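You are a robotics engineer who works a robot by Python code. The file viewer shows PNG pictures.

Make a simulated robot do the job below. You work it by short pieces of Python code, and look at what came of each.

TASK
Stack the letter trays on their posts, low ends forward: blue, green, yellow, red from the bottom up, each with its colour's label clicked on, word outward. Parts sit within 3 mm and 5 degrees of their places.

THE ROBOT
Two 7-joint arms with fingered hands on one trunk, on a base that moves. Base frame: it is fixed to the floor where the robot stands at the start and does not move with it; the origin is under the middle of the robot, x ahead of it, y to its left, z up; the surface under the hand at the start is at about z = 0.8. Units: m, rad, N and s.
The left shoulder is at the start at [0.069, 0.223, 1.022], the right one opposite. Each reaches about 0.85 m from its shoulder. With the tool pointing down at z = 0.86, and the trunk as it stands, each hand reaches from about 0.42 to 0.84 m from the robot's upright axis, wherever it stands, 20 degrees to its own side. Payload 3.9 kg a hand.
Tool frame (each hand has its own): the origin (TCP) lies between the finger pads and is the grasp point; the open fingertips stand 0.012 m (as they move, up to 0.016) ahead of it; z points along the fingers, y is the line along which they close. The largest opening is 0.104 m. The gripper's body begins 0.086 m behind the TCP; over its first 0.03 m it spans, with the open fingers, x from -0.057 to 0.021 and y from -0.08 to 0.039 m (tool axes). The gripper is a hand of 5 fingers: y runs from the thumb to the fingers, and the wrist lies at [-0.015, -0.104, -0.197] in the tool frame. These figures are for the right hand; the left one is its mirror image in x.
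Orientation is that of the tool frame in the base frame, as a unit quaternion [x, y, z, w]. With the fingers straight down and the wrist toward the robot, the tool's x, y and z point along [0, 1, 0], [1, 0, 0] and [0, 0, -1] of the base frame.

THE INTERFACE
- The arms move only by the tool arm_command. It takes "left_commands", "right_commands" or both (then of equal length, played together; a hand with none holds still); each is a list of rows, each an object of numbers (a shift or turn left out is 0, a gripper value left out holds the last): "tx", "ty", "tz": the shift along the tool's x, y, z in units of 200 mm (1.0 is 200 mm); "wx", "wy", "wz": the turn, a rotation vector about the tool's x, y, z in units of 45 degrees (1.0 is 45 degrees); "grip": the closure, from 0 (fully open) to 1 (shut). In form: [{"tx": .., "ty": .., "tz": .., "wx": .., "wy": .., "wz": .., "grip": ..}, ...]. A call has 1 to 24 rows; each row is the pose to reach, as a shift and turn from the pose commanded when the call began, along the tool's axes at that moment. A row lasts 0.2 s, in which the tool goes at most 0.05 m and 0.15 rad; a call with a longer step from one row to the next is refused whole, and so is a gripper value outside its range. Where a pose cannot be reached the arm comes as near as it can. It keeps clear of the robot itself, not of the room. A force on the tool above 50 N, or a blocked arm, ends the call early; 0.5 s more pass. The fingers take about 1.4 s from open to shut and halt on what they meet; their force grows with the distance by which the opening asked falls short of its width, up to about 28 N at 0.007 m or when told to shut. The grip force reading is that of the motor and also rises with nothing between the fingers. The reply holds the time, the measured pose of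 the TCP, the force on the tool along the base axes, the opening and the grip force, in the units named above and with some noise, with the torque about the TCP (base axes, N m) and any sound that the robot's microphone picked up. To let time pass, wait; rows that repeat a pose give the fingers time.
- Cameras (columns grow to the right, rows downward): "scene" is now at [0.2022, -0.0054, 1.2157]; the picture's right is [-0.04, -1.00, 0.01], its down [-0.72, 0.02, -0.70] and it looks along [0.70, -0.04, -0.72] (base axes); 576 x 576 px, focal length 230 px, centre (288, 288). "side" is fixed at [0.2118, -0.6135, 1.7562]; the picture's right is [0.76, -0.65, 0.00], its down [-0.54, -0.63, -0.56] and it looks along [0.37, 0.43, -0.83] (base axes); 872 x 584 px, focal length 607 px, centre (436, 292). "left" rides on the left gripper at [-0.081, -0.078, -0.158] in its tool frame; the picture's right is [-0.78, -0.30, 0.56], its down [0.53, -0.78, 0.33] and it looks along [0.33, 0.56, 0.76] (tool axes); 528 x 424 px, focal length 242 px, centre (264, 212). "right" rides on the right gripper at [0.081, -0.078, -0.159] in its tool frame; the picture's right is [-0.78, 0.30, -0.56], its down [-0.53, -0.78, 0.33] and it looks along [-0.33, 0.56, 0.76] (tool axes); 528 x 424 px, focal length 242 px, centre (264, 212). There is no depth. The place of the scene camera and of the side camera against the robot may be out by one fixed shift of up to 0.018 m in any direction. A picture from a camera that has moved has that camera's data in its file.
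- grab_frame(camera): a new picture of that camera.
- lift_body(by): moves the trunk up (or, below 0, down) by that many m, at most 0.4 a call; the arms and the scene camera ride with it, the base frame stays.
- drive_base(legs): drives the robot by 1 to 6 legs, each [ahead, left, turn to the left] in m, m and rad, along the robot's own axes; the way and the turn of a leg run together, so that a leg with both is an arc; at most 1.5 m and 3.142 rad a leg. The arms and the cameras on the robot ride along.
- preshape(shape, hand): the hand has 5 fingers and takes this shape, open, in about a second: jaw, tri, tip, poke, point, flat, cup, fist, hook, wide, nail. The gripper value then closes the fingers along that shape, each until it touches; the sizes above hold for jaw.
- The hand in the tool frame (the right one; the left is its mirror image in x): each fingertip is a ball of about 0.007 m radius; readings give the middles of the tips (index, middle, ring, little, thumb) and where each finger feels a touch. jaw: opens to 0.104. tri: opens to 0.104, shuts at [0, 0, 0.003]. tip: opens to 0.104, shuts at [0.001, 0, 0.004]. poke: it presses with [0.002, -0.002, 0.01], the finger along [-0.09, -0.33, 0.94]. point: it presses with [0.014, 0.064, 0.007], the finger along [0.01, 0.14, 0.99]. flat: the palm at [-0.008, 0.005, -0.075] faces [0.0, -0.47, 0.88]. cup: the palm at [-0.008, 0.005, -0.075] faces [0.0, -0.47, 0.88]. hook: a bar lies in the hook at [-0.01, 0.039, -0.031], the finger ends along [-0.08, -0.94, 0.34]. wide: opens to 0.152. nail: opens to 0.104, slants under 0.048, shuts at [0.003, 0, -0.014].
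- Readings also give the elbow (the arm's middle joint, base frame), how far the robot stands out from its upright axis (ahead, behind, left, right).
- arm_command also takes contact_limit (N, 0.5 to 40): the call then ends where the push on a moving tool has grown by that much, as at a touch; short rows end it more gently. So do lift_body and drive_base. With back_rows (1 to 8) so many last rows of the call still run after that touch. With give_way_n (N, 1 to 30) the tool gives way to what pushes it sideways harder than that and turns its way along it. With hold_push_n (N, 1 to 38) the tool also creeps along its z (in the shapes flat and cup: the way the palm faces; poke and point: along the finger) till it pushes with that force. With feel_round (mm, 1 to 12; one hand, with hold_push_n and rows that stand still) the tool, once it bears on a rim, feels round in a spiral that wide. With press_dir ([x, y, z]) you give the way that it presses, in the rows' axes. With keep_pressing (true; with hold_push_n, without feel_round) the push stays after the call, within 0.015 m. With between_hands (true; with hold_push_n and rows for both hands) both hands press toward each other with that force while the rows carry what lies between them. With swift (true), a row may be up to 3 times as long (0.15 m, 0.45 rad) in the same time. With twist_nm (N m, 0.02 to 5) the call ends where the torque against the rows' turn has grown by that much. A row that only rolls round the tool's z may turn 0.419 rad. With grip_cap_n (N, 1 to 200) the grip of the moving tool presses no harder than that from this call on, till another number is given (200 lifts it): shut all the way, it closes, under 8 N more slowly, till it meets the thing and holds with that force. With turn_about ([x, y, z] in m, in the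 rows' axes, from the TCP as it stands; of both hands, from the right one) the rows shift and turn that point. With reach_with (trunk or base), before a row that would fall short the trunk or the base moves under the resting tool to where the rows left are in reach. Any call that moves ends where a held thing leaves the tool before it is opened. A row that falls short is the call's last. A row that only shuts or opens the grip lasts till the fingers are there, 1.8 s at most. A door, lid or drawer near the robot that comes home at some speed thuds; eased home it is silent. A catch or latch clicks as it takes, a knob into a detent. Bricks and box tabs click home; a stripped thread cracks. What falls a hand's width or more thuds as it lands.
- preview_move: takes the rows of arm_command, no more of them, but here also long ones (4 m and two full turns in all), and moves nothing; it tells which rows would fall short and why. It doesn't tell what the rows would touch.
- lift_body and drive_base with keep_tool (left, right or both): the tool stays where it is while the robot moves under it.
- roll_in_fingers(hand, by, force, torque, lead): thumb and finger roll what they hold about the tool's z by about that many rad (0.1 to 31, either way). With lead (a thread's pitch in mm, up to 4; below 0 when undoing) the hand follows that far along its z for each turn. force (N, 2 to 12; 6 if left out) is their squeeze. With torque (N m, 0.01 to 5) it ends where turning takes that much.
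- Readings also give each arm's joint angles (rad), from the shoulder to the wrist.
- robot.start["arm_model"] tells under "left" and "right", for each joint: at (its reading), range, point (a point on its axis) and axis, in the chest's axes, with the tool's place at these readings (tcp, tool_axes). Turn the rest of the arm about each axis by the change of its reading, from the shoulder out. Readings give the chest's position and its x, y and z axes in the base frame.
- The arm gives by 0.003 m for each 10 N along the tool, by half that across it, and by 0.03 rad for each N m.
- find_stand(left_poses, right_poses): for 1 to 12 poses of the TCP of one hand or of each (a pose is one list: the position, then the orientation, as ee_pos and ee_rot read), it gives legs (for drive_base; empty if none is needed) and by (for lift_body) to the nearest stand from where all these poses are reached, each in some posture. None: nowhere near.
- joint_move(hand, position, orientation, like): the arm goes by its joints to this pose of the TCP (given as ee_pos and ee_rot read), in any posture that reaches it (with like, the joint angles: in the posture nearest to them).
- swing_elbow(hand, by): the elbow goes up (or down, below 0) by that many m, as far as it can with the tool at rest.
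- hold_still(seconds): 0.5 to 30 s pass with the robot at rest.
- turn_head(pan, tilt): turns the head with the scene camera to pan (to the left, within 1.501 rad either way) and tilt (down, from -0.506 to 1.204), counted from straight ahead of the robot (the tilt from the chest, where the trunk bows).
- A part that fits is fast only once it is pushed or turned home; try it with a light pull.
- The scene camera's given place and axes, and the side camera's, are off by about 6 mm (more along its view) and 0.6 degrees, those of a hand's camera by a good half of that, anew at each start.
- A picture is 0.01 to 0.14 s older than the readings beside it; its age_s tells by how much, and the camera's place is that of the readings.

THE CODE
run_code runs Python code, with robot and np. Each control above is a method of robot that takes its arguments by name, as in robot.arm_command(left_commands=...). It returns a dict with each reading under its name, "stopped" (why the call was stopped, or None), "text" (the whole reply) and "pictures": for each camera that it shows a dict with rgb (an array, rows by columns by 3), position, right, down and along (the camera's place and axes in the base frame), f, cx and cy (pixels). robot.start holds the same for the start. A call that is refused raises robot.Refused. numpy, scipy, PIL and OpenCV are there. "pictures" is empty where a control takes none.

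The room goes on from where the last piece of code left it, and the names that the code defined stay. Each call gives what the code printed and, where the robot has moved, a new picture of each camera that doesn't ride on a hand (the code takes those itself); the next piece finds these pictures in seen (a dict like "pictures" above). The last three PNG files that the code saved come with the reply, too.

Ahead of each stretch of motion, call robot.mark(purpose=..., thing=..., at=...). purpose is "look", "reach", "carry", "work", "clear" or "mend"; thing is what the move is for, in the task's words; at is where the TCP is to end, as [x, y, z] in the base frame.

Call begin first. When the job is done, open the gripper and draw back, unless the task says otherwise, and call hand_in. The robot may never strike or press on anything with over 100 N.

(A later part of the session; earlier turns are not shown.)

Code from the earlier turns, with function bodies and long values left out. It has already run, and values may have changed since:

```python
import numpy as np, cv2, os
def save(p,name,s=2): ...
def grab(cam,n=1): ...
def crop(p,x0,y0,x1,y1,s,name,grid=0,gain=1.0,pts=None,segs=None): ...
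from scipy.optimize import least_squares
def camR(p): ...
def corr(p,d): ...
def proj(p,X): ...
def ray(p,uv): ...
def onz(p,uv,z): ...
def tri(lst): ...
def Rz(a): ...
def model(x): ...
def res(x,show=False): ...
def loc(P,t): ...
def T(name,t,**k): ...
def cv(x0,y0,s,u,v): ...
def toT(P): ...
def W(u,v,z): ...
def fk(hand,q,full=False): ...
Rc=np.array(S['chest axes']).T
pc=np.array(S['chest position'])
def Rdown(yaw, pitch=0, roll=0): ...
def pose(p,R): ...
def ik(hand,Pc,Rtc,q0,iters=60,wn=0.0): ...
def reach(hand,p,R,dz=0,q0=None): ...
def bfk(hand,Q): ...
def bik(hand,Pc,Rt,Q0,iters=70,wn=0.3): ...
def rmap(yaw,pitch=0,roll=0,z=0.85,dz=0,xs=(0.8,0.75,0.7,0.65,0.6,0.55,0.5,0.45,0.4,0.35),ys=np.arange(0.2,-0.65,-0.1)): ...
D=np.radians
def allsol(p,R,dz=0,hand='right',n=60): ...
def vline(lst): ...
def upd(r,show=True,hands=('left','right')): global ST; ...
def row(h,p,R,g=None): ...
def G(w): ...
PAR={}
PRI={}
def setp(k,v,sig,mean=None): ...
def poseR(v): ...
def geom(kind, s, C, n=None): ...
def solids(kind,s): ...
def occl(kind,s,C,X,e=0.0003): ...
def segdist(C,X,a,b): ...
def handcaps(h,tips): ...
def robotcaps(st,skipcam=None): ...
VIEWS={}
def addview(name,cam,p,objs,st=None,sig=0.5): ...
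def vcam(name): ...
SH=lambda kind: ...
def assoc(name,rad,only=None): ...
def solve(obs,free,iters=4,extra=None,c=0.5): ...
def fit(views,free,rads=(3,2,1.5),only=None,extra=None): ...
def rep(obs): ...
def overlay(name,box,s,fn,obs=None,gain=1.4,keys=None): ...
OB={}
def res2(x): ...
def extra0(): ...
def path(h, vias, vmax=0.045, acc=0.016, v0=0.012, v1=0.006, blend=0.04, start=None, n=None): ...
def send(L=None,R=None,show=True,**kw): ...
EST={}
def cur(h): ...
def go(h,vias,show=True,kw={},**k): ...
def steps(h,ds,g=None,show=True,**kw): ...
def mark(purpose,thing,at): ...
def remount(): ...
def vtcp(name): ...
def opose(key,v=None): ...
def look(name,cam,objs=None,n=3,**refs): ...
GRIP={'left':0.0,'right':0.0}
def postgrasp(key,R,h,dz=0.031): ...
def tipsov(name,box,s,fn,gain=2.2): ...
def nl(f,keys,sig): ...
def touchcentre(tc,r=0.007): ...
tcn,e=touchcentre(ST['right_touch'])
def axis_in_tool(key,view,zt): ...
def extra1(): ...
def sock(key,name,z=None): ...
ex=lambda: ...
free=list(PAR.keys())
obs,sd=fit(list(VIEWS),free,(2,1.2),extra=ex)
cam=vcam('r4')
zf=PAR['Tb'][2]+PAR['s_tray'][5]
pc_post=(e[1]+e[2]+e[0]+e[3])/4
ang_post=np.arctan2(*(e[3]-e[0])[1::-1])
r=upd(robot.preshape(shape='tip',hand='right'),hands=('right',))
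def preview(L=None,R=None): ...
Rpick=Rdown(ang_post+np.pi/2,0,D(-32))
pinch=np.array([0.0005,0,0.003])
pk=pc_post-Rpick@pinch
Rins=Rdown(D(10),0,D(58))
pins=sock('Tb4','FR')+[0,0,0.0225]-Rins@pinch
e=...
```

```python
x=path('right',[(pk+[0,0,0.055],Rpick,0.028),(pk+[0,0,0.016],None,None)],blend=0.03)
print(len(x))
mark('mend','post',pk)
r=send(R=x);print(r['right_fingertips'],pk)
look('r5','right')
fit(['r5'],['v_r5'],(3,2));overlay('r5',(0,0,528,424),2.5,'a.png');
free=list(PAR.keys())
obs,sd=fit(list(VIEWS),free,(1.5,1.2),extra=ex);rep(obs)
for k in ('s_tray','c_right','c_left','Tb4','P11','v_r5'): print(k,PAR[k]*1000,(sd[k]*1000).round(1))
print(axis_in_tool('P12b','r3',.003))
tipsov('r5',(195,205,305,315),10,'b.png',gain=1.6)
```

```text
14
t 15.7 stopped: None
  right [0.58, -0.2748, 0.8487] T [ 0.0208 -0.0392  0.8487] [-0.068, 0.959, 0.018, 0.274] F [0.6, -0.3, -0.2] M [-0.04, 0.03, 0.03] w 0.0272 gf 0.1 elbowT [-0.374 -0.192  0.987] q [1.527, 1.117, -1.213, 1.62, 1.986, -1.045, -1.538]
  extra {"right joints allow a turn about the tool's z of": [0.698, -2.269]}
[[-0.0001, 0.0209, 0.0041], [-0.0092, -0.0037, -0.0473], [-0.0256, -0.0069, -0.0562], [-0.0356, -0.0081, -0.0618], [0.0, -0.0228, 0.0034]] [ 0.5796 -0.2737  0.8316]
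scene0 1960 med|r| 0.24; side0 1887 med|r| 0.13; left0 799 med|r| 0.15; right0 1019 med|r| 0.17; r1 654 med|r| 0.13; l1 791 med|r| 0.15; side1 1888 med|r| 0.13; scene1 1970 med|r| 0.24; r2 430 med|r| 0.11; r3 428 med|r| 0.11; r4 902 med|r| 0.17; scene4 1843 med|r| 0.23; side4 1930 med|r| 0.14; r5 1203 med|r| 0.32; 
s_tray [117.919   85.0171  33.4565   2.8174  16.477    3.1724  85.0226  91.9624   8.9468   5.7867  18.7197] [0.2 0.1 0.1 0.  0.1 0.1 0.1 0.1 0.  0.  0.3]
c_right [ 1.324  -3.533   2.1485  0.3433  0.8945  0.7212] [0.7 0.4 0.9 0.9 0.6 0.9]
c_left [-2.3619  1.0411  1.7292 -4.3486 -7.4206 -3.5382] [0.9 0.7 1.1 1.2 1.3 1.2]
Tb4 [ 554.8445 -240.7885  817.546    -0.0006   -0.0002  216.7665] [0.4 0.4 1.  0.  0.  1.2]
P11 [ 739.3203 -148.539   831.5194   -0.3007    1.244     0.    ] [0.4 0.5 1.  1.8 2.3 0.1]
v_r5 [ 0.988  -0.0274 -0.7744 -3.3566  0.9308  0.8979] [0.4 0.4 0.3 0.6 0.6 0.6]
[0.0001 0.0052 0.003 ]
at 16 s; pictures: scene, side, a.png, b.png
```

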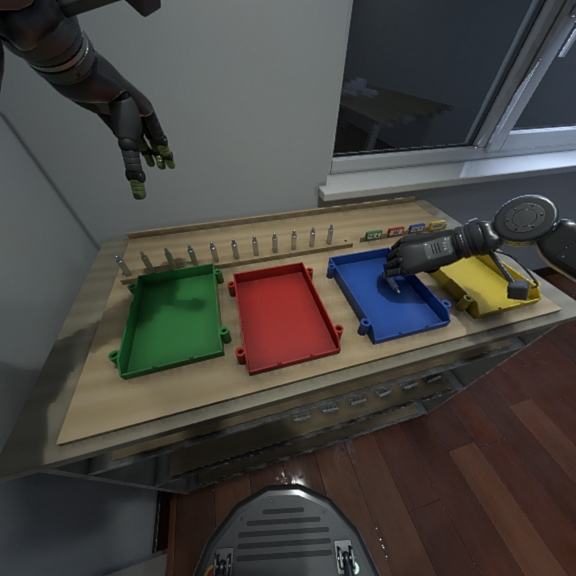

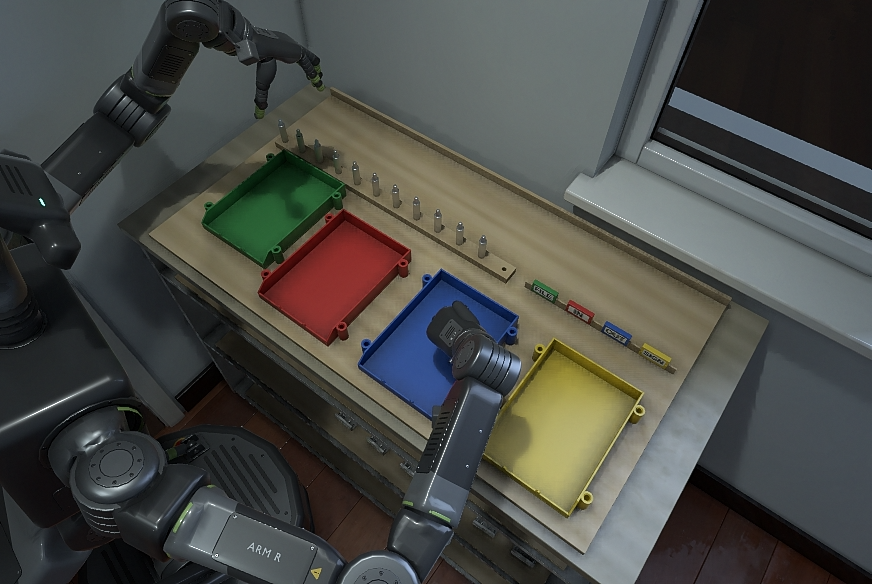

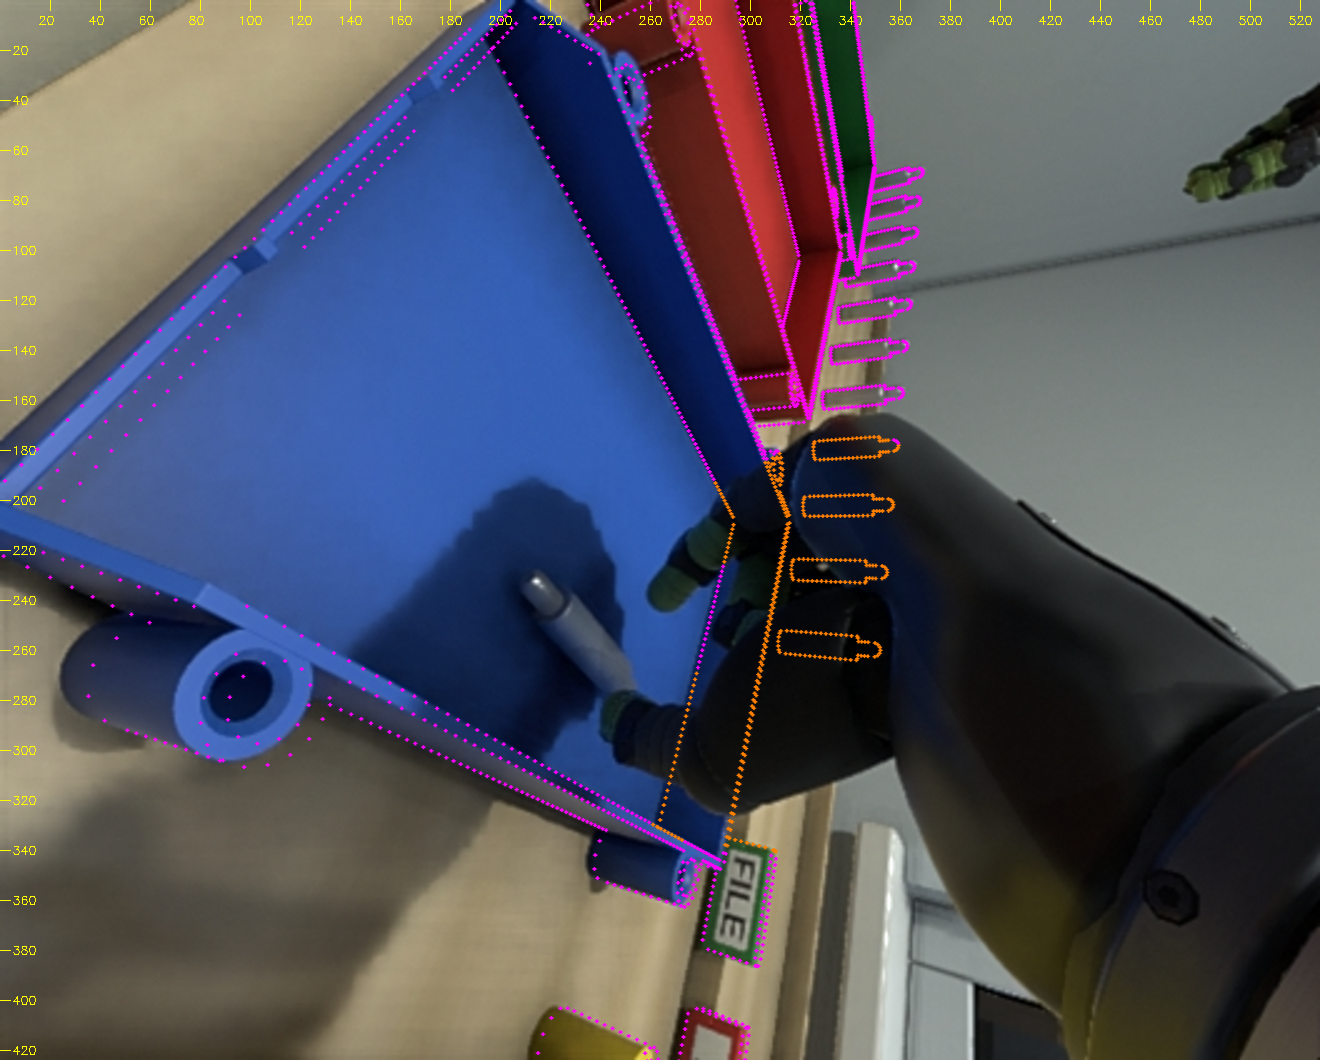

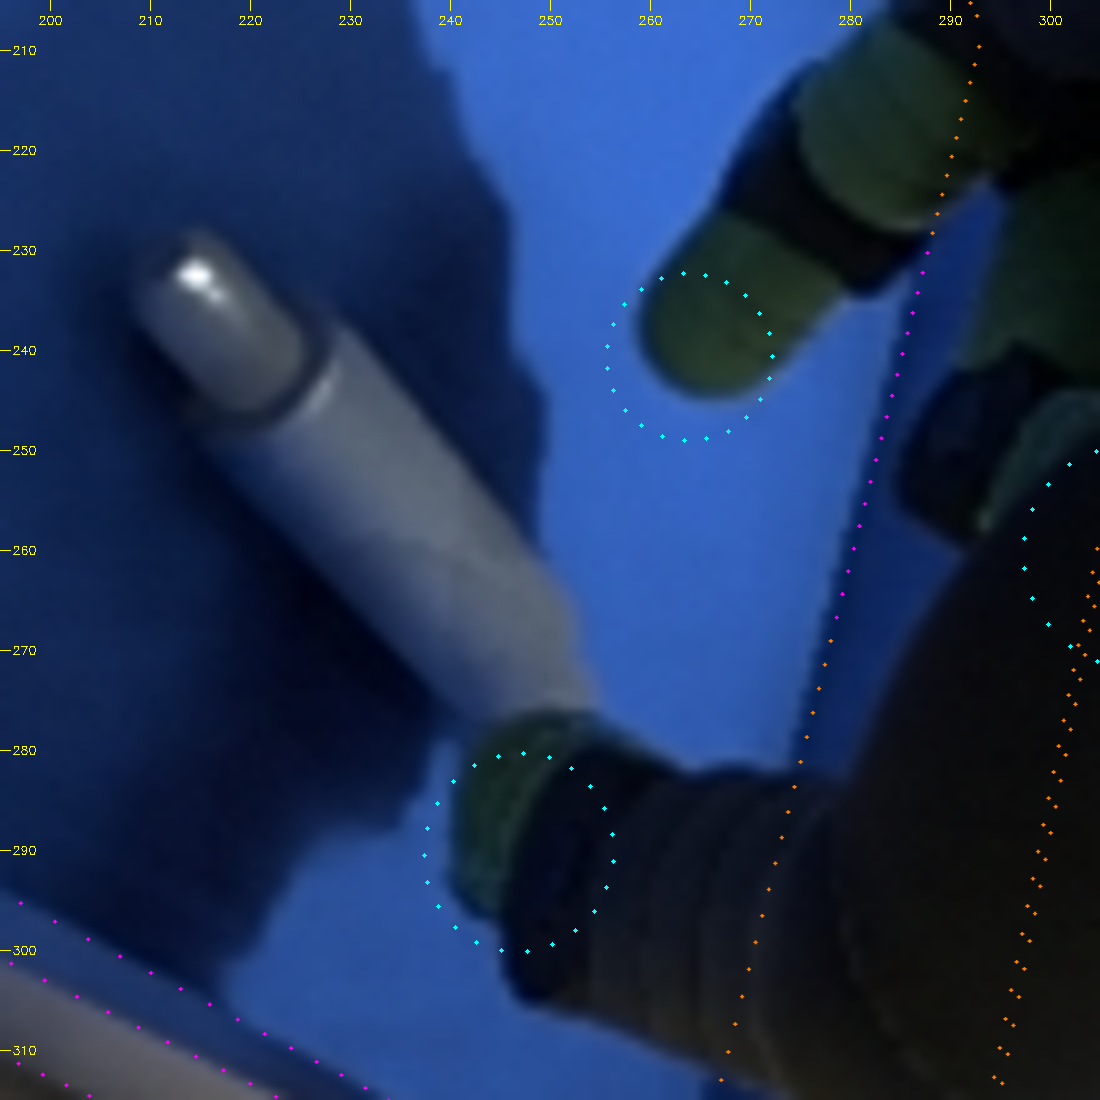

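```python
def lock(name,rads=(8,6,4,3,2),only=None):
    keep=PRI['v_'+name];PRI['v_'+name]=(keep[0],np.array([.004]*3+[.008]*3))
    obs,sd=fit([name],['v_'+name],rads,only=only);PRI['v_'+name]=keep;return obs
SKIP={'lip','lipin','slope'}
obs=lock('r5');rep(obs);print(PAR['v_r5']*1000)
SKIP=set()
overlay('r5',(0,0,330,424),3,'a.png')
```

```text
r5 1248 med|r| 0.41; 
[ 0.5323 -1.0191 -1.3024 -8.2223  5.7367 -5.8142]
at 16 s; pictures: a.png
```

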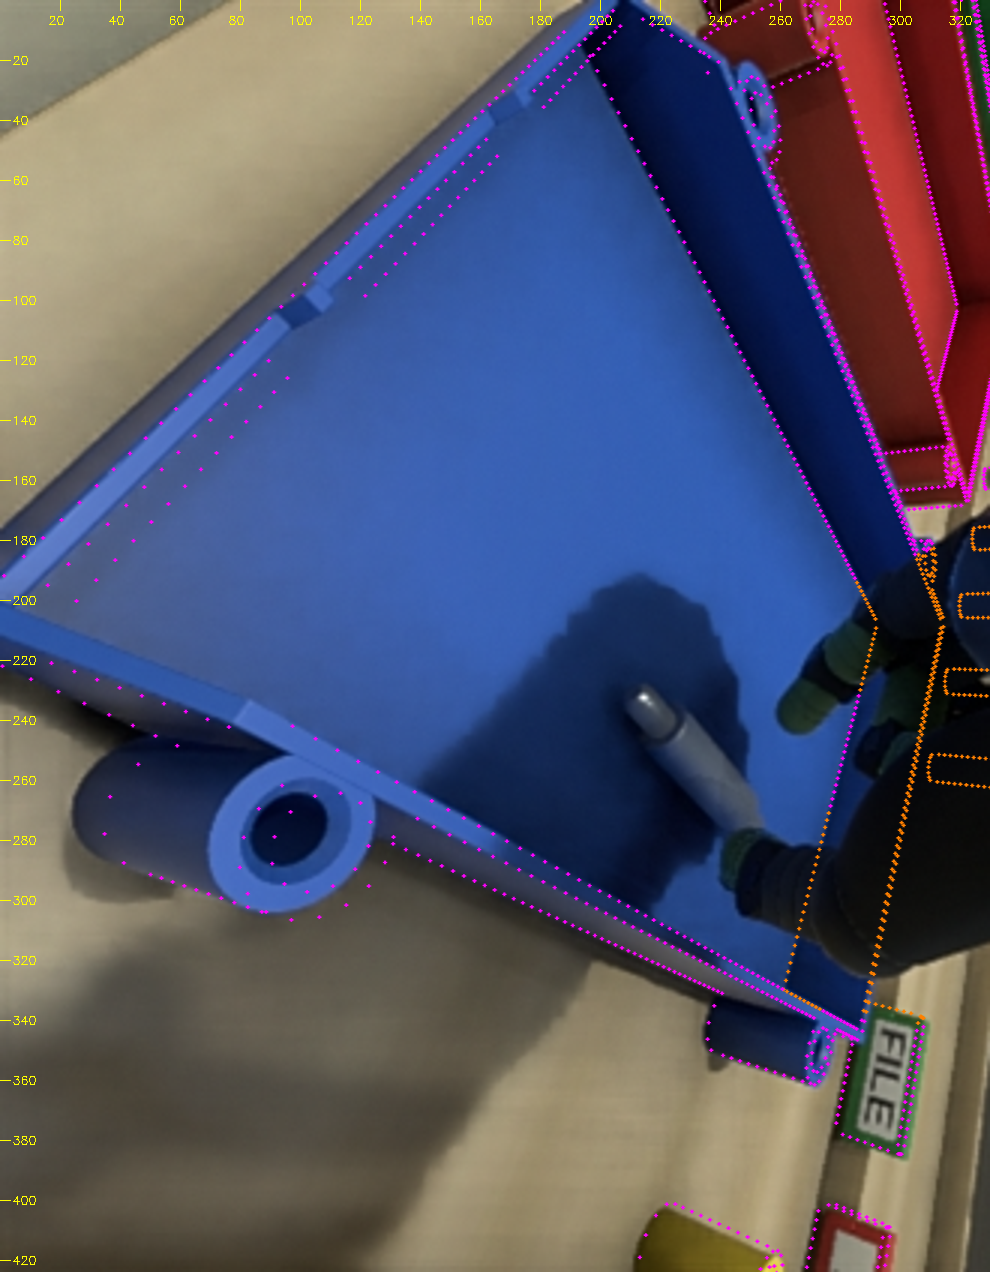

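```python
look('scene5','scene');look('side5','side')
setp('Tb5',PAR['Tb4'].copy(),[.02,.02,1e-5,1e-5,1e-5,.05])
for k in ('scene5','side5'): VIEWS[k]['objs'].pop('Tb4');VIEWS[k]['objs']['Tb5']='tray'
obs,sd=fit(['scene5','side5'],['Tb5','v_scene5'],(2,1.2));rep(obs);print((PAR['Tb5']-PAR['Tb4'])*1000)
for k in ('scene5','side5'): VIEWS[k]['objs'].pop('Tb5');VIEWS[k]['objs']['Tb4']='tray'
PAR.pop('Tb5')
crop(VIEWS['r5']['p'],0,190,140,310,9,'a.png',10,1.5)
crop(VIEWS['r5']['p'],80,0,280,125,7,'b.png',10,1.5)
crop(VIEWS['r5']['p'],210,310,330,424,9,'c.png',10,1.8)
```

```text
scene5 1643 med|r| 0.24; side5 1976 med|r| 0.13; 
[ 0.02   -0.0865  0.0002 -0.     -0.      2.9024]
at 16 s; pictures: a.png, b.png, c.png
```

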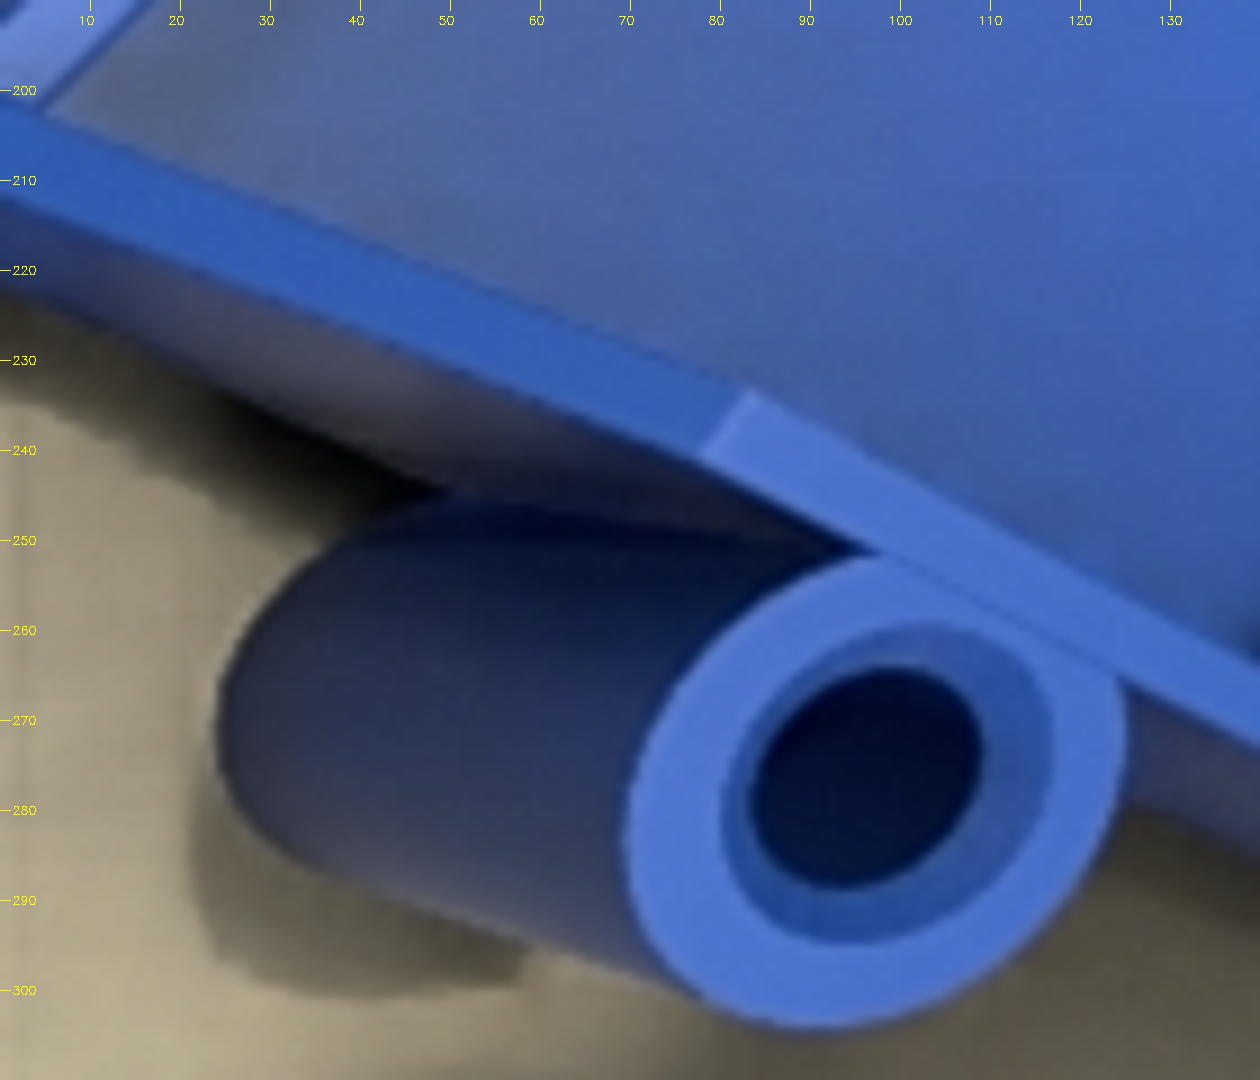

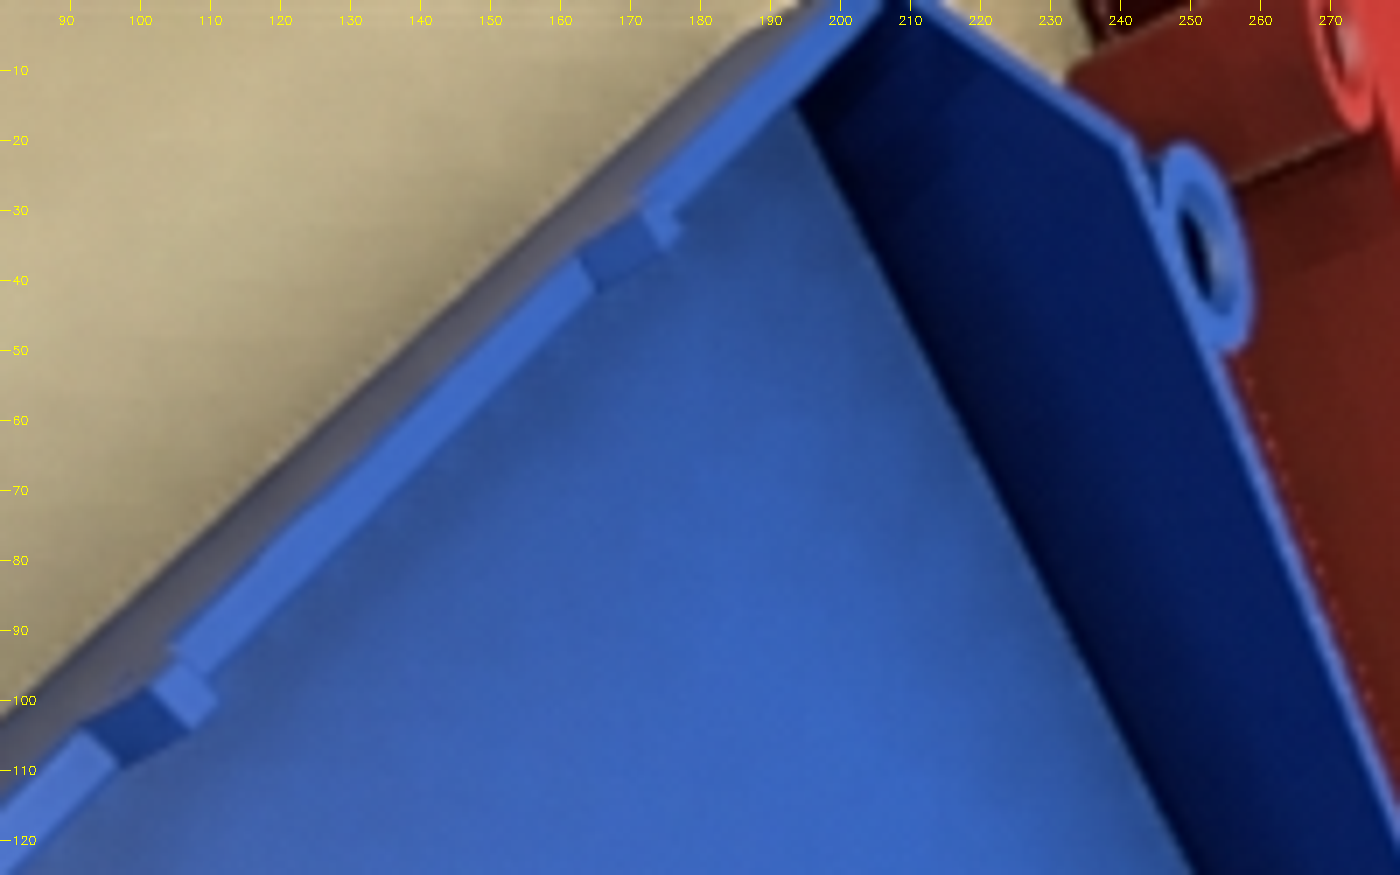

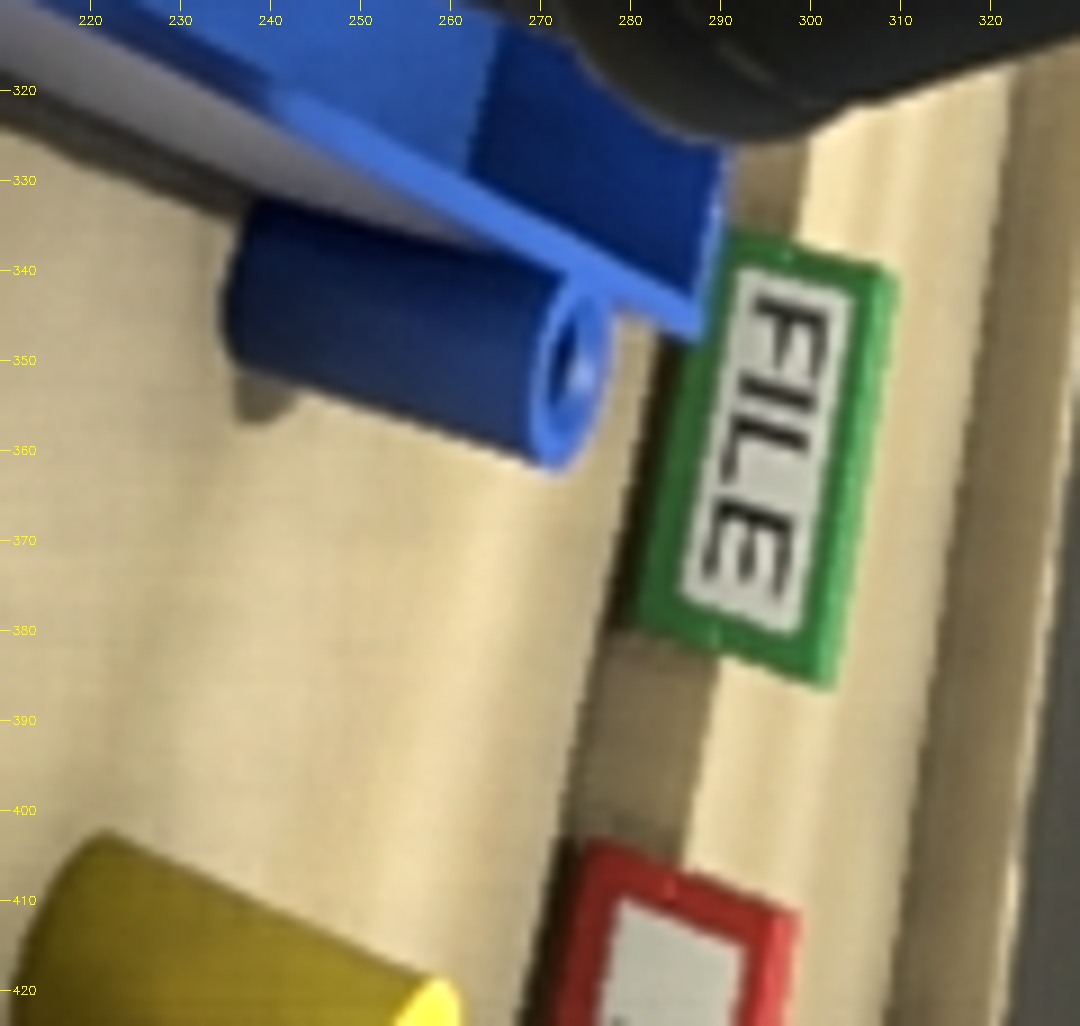

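```python
def tpt(key,p):
    t,R,_=opose(key);return t+R@np.array(p)
s_=PAR['s_tray'];sl_=PAR['s_label']
PP=[(sock('Tb4','FR'),(99.0,277)),(sock('Tb4','BR'),(273.6,351.2)),(sock('Tb4','FL'),(252.3,35.5)),(tpt('Tb4',[s_[0],-s_[1],s_[2]]),(287.3,347.7)),(tpt('Lg',[-sl_[0],-sl_[1],0]),(299.5,386.3)),(tpt('Lg',[-sl_[0],sl_[1],0]),(307.3,339.3)),(tpt('Lr',[-sl_[0],sl_[1],0]),(296.3,411))]
def f(d):
    q=corr(VIEWS['r5']['p'],PAR['c_right']+d);return np.r_[np.concatenate([proj(q,P)-uv for P,uv in PP])/.5,d/np.array([.005]*3+[.01]*3)]
s=least_squares(f,np.zeros(6));print(s.x*1000,s.fun*.5)
PAR['v_r5']=s.x.copy()
PAR['s_tray'][4]=.0135
SKIP={'lip','lipin','slope'}
obs=lock('r5',(2,1.5));rep(obs);print(PAR['v_r5']*1000)
SKIP=set()
overlay('r5',(0,0,330,424),3,'a.png')
```

```text
[ 2.1214  1.8621  1.9205 -2.2866  1.5828 -1.1455] [ 0.0821  0.0987 -0.1765 -0.5144 -0.0545 -0.0668 -0.0406  0.1523  0.4453 -0.1134  0.1346 -0.0178 -0.4264  0.4211  0.2121  0.1862  0.1921 -0.1143  0.0791
 -0.0573]
r5 1257 med|r| 0.27; 
[ 2.2285  2.3373  1.7016 -0.0884  0.5218 -0.2131]
at 16 s; pictures: a.png
```

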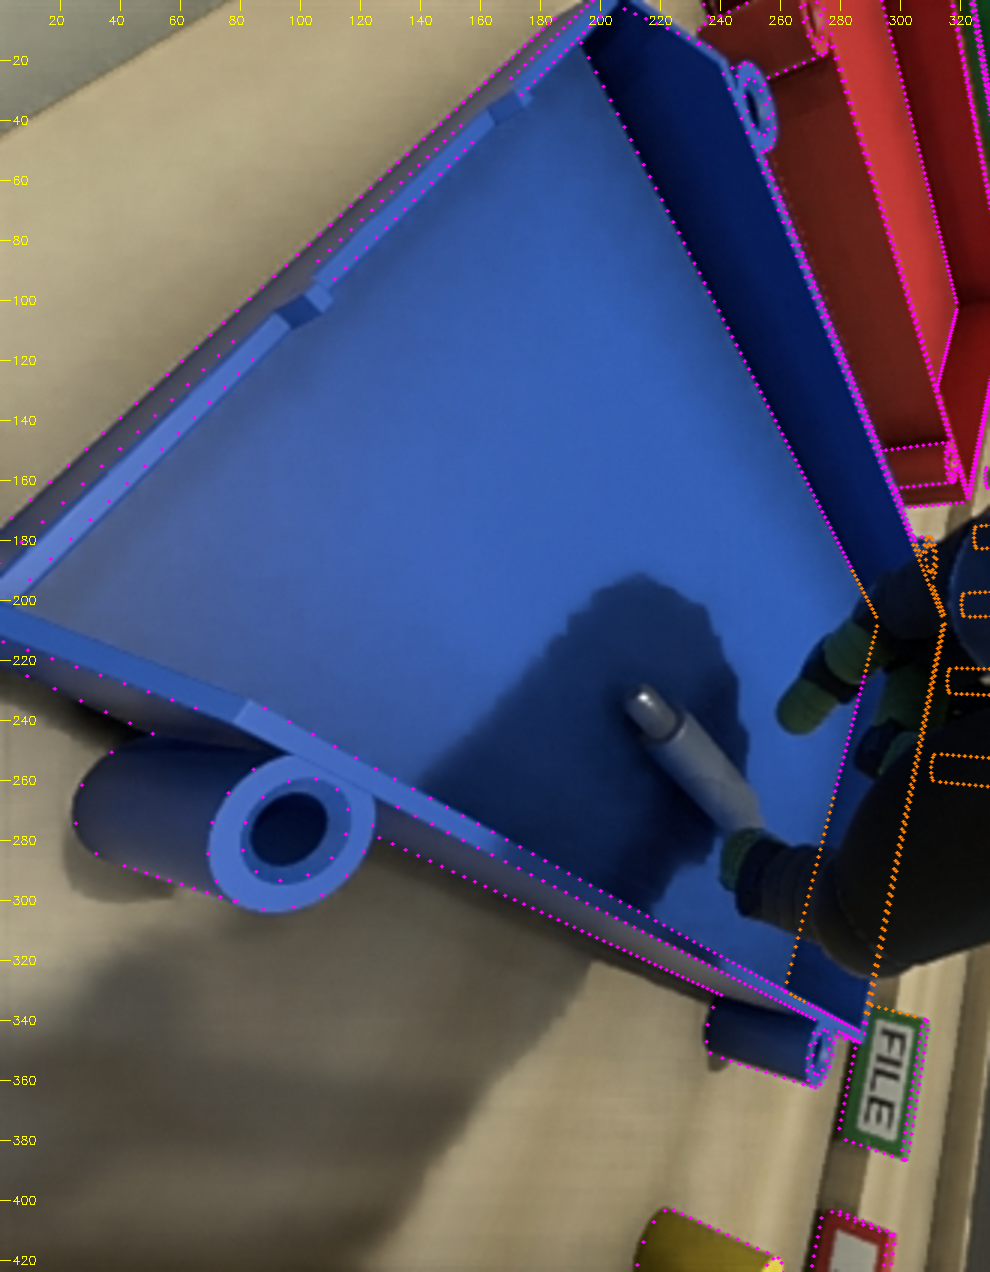

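```python
import copy
PAR['s_tray'][4]=.016;PAR['s_tray'][10]=.024
free=list(PAR.keys())
obs=sum([assoc(nm,1.5) for nm in VIEWS],[])
keep=copy.deepcopy(PAR)
for T_ in ([('P12b','r3',tcn)],[]):
    TOUCH=T_;PAR.update(copy.deepcopy(keep))
    sd=solve(obs,free,5,ex,0.5)
    if not T_:
        obs,sd=fit(list(VIEWS),free,(1.5,1.2),extra=ex)
    rep(obs)
    for k in ('s_tray','c_right','c_left','Tb4','P11'): print(k,PAR[k]*1000,(sd[k]*1000).round(1))
    for k in VIEWS:
        if VIEWS[k]['cam'] in('right','left'): print(k,((PAR['v_'+k]-PRI['v_'+k][0])*1000).round(1))
    print(axis_in_tool('P12b','r3',.003))
tipsov('r5',(195,205,305,315),10,'b.png',gain=1.6)
```

```text
scene0 2018 med|r| 0.25; side0 1978 med|r| 0.15; left0 824 med|r| 0.16; right0 1071 med|r| 0.18; r1 669 med|r| 0.16; l1 818 med|r| 0.17; side1 1981 med|r| 0.15; scene1 2048 med|r| 0.25; r2 439 med|r| 0.12; r3 431 med|r| 0.11; r4 921 med|r| 0.19; scene4 1916 med|r| 0.25; side4 2024 med|r| 0.14; r5 1360 med|r| 0.28; scene5 1708 med|r| 0.26; side5 2085 med|r| 0.14; 
s_tray [118.217   85.1916  33.587    2.7077  16.3831   3.2047  85.2706  92.2122   8.9672   5.7664  21.0103] [0.2 0.1 0.1 0.  0.1 0.1 0.1 0.1 0.  0.  0.3]
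c_right [-0.4449 -1.6911  3.7594  1.132   1.7235  1.286 ] [0.7 0.4 0.9 0.9 0.6 0.9]
c_left [-1.1945  2.1146  3.1499 -4.091  -7.2448 -2.5531] [0.9 0.7 1.1 1.2 1.3 1.2]
Tb4 [ 554.0334 -241.496   814.1843   -0.0007   -0.0002  217.225 ] [0.4 0.4 1.  0.  0.  1.2]
P11 [ 739.1624 -149.1162  828.394    -0.6343    1.6999   -0.    ] [0.4 0.5 1.  1.8 2.2 0.1]
left0 [-0.7  0.1 -0.3  0.1 -0.5 -0. ]
right0 [-0.2  0.4 -0.8 -0.1 -0.6 -0.9]
r1 [-0.1 -0.2 -0.4  0.3 -0.3 -1.5]
l1 [ 0.6  0.   0.4 -0.2  0.3 -0.1]
r2 [ 0.6  0.   0.2 -0.1  0.   0.4]
r3 [ 0.6  0.  -0.3  0.1 -0.   0.2]
r4 [-0.9  0.5  0.4 -0.8 -0.   1.3]
r5 [ 0.2  0.5  0.5 -0.4  1.2  0.5]
[-0.0002  0.0046  0.003 ]
scene0 1961 med|r| 0.24; side0 1893 med|r| 0.13; left0 803 med|r| 0.16; right0 1011 med|r| 0.17; r1 658 med|r| 0.14; l1 791 med|r| 0.15; side1 1888 med|r| 0.14; scene1 1972 med|r| 0.23; r2 437 med|r| 0.11; r3 431 med|r| 0.11; r4 896 med|r| 0.18; scene4 1832 med|r| 0.23; side4 1941 med|r| 0.13; r5 1349 med|r| 0.27; scene5 1622 med|r| 0.24; side5 1980 med|r| 0.13; 
s_tray [118.2076  85.1866  33.6347   2.7848  16.5574   3.2858  85.2463  92.1572   8.9768   5.7802  19.7632] [0.2 0.1 0.1 0.  0.1 0.1 0.1 0.1 0.  0.  0.3]
c_right [ 2.3977 -0.6374  0.0282  0.2372  1.8654  2.1214] [0.9 0.4 1.3 1.  0.6 0.9]
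c_left [-1.5424  0.454  -0.9972 -2.9951 -6.7091 -1.8216] [0.9 0.8 1.5 1.2 1.3 1.2]
Tb4 [ 552.8676 -243.6603  818.2514   -0.0004   -0.0001  216.3968] [0.5 0.6 1.3 0.  0.  1.2]
P11 [ 737.9893 -151.5441  832.5206   -0.4099    1.3643    0.    ] [0.5 0.7 1.3 1.8 2.3 0.1]
left0 [-0.7  0.  -0.4  0.1 -0.5 -0. ]
right0 [ 0.2 -0.  -0.1  0.2 -0.  -0.7]
r1 [-0.1 -0.2 -0.4  0.5 -0.4 -1.4]
l1 [ 0.6 -0.   0.4 -0.2  0.2 -0.1]
r2 [ 0.6 -0.   0.1 -0.2 -0.1  0.3]
r3 [ 0.6 -0.  -0.4  0.2 -0.2  0.2]
r4 [-1.   0.4  0.5 -0.5 -0.2  1.3]
r5 [-0.1 -0.1  0.3 -0.3  0.9  0.3]
[-0.0019  0.0022  0.003 ]
at 16 s; pictures: b.png
```

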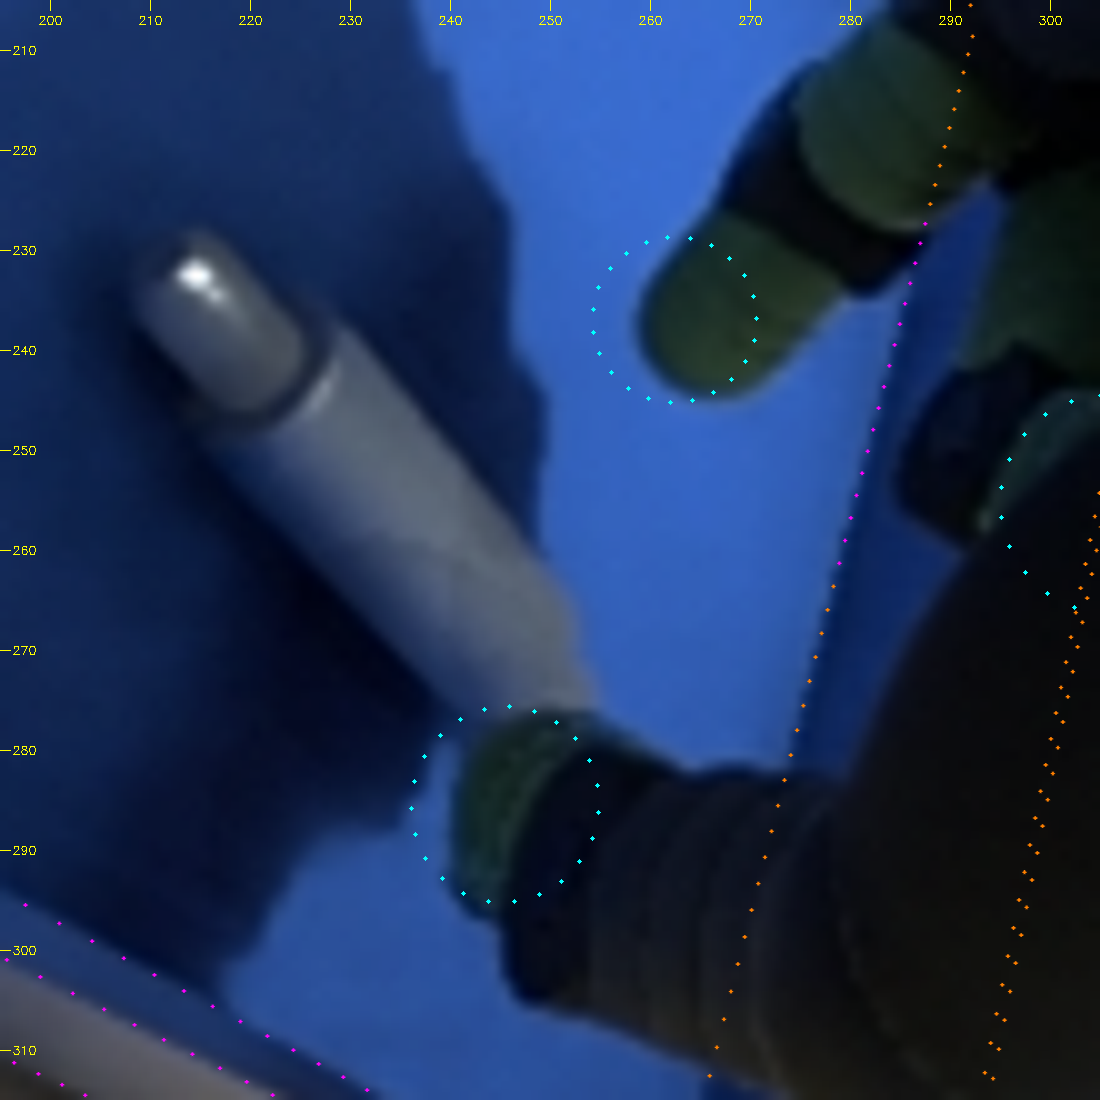

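```python
TOUCH=[('P12b','r3',tcn)]
sd=solve(obs,free,5,ex,0.5);obs,sd=fit(list(VIEWS),free,(1.2,),extra=ex)
for k in ('s_tray','c_right','c_left','Tb4','P11'): print(k,PAR[k]*1000,(sd[k]*1000).round(1))
zf=PAR['Tb4'][2]+PAR['s_tray'][5];cam=vcam('r4')
e=[onz(cam,uv,zf+0.007) for uv in ((178,269.3),(188.3,260.8),(217.5,235.3),(225,229))]
pc_post=np.mean(e,0);print(pc_post,proj(vcam('r5'),np.array(e)))
p,R=vtcp('r5');print(p,R.T@(pc_post-p));EST['right']=(p,R)
pk=pc_post-Rpick@np.array([0,-0.0008,0.003]);print(pk)
tipsov('r5',(195,205,305,315),10,'b.png',gain=1.6)
zs=np.r_[np.arange(p[2]-0.005,pk[2]+0.002,-0.005),np.arange(pk[2]+0.002,pk[2]-0.0065,-0.002)]
x=[(np.r_[pk[:2],z],Rpick,None) for z in zs]
r=send(R=x,contact_limit=2.0);print(r['right_fingertips'])
```

```text
s_tray [118.0564  85.0714  33.6068   2.7976  16.6079   3.2868  85.1294  92.0182   8.9693   5.7815  19.5502] [0.2 0.1 0.1 0.  0.1 0.1 0.1 0.1 0.  0.  0.3]
c_right [-0.4522 -1.6744  4.2044  0.9916  1.3711  1.4574] [0.7 0.4 0.9 0.9 0.6 0.9]
c_left [-0.6901  2.0363  3.6599 -3.5849 -6.9189 -2.5478] [0.9 0.7 1.1 1.2 1.3 1.2]
Tb4 [ 554.1644 -241.3861  814.2008   -0.0004   -0.0001  217.4139] [0.4 0.4 1.  0.  0.  1.2]
P11 [ 738.9454 -149.2251  828.4662   -0.2873    1.4249    0.    ] [0.4 0.5 1.  1.8 2.3 0.1]
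[ 0.5801 -0.2743  0.8245] [[211.7887 230.6785]
 [221.0688 241.535 ]
 [246.7606 269.6821]
 [252.764  276.5797]]
[ 0.581  -0.2744  0.8485] [0.0135 0.0002 0.0199]
[ 0.5784 -0.2737  0.827 ]
t 17.6 stopped: stopped in row 7 (right hand): the force on the tool changed by as much as was asked; the commanded pose now lies on the row's line, as far along as the tool got
  right [0.577, -0.2727, 0.8271] T [ 0.0183 -0.0365  0.8271] [-0.072, 0.958, 0.02, 0.278] F [0.3, 0.3, 1.8] M [0.0, 0.0, 0.0] w 0.0278 gf 0.1 elbowT [-0.379 -0.193  0.979] q [1.475, 1.126, -1.213, 1.634, 1.981, -1.004, -1.573]
  extra {'right_touch': [[0.004, 0.0233, 0.0116], None, None, None, [0.0025, -0.0256, 0.0123]], "right joints allow a turn about the tool's z of": [0.698, -2.269], 'stopped in row 7 (right hand)': "the force on the tool changed by as much as was asked; the commanded pose now lies on the row's line, as far along as the tool got"}
[[-0.0001, 0.0209, 0.0041], [-0.0092, -0.0037, -0.0473], [-0.0256, -0.0069, -0.0562], [-0.0356, -0.0081, -0.0618], [0.0, -0.0228, 0.0034]]
at 18 s; pictures: scene, side, b.png
```

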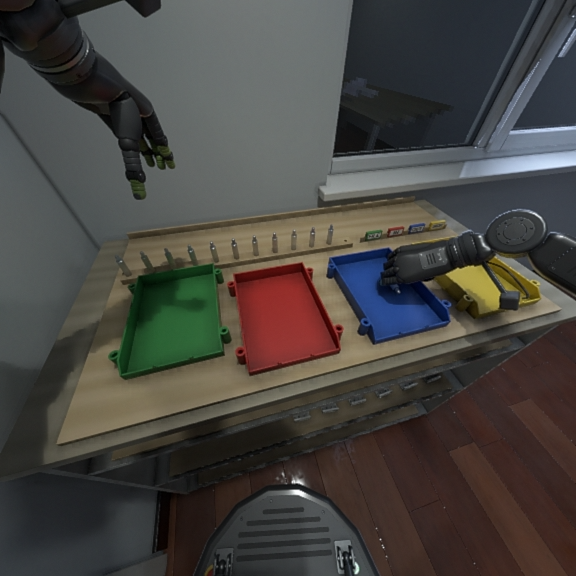

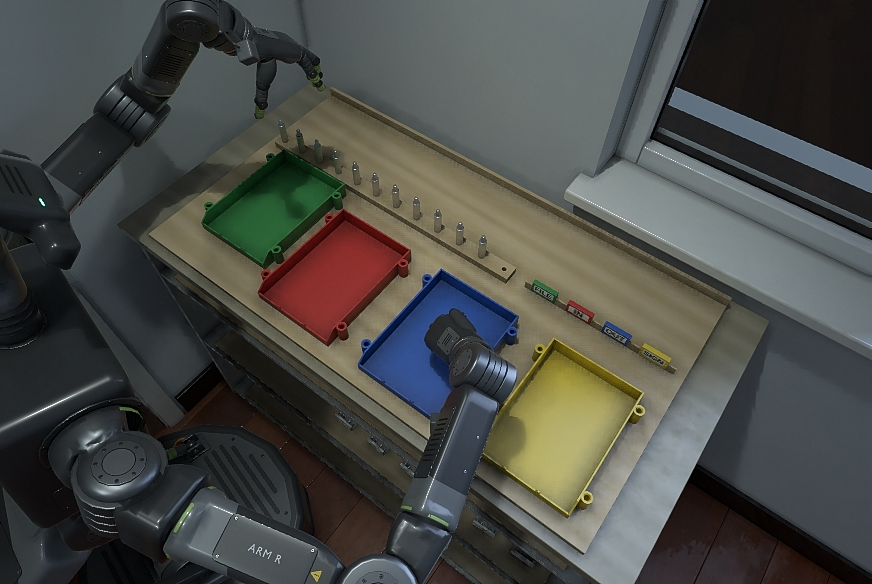

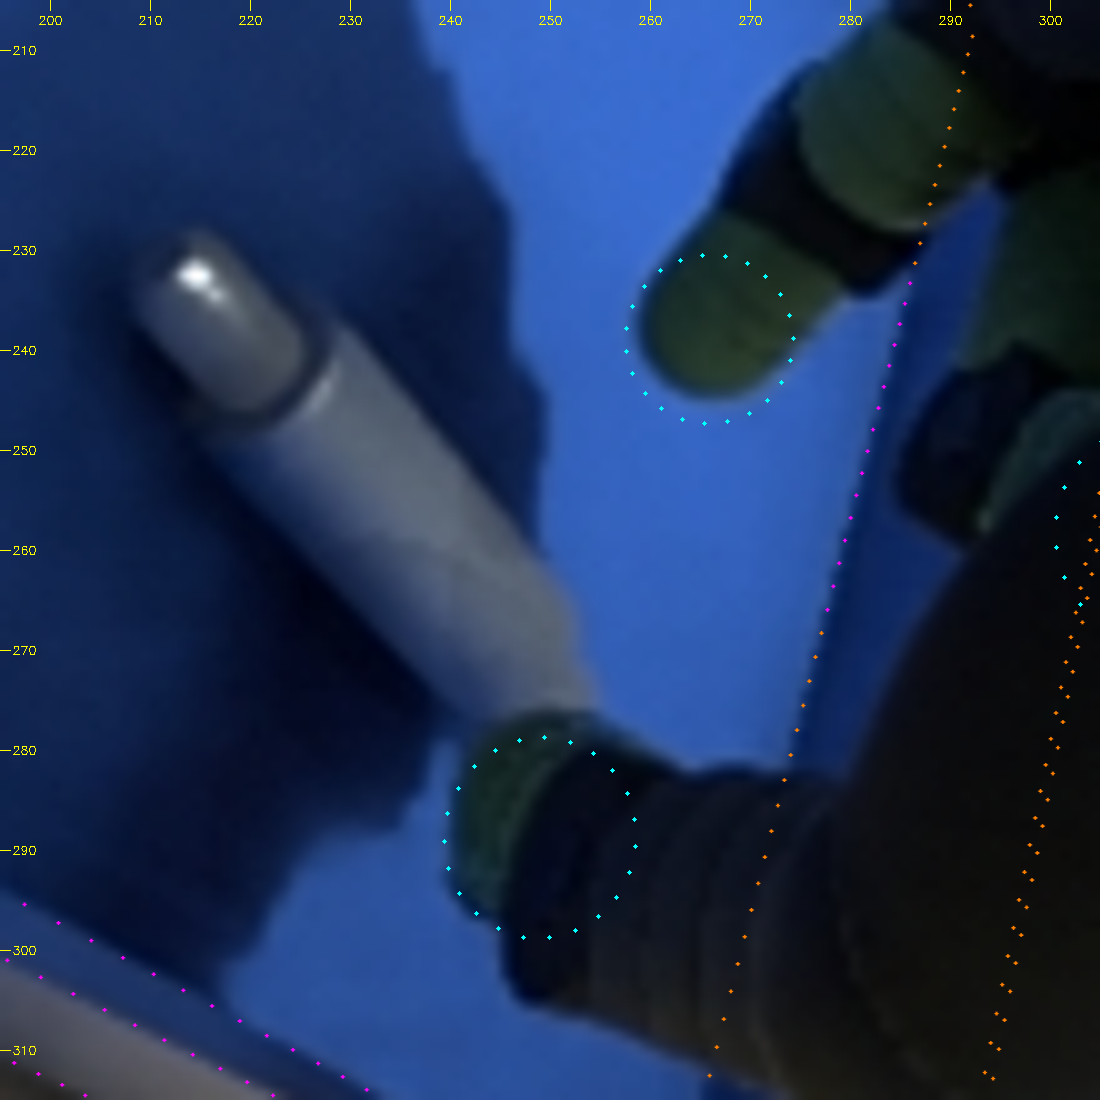

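```python
r=steps('right',[(0,0,0.0005)],1.0,grip_cap_n=6);print(r['right_fingertips'])
look('r6','right');lock('r6',(4,2,1.5))
tipsov('r6',(205,200,315,310),10,'a.png',gain=1.8)
```

```text
t 18.3 stopped: None
  right [0.5789, -0.2732, 0.8284] T [ 0.02   -0.0374  0.8284] [-0.073, 0.958, 0.021, 0.278] F [0.1, 0.3, 0.3] M [0.0, 0.01, -0.01] w 0.0182 gf 0.1 elbowT [-0.379 -0.191  0.98 ] q [1.477, 1.122, -1.213, 1.63, 1.981, -1.005, -1.573]
  extra {"right joints allow a turn about the tool's z of": [0.698, -2.269]}
[[0.0, 0.0155, 0.0045], [-0.0092, -0.0037, -0.0473], [-0.0256, -0.0069, -0.0562], [-0.0356, -0.0081, -0.0618], [0.0003, -0.0162, 0.0035]]
at 18 s; pictures: scene, side, a.png
```

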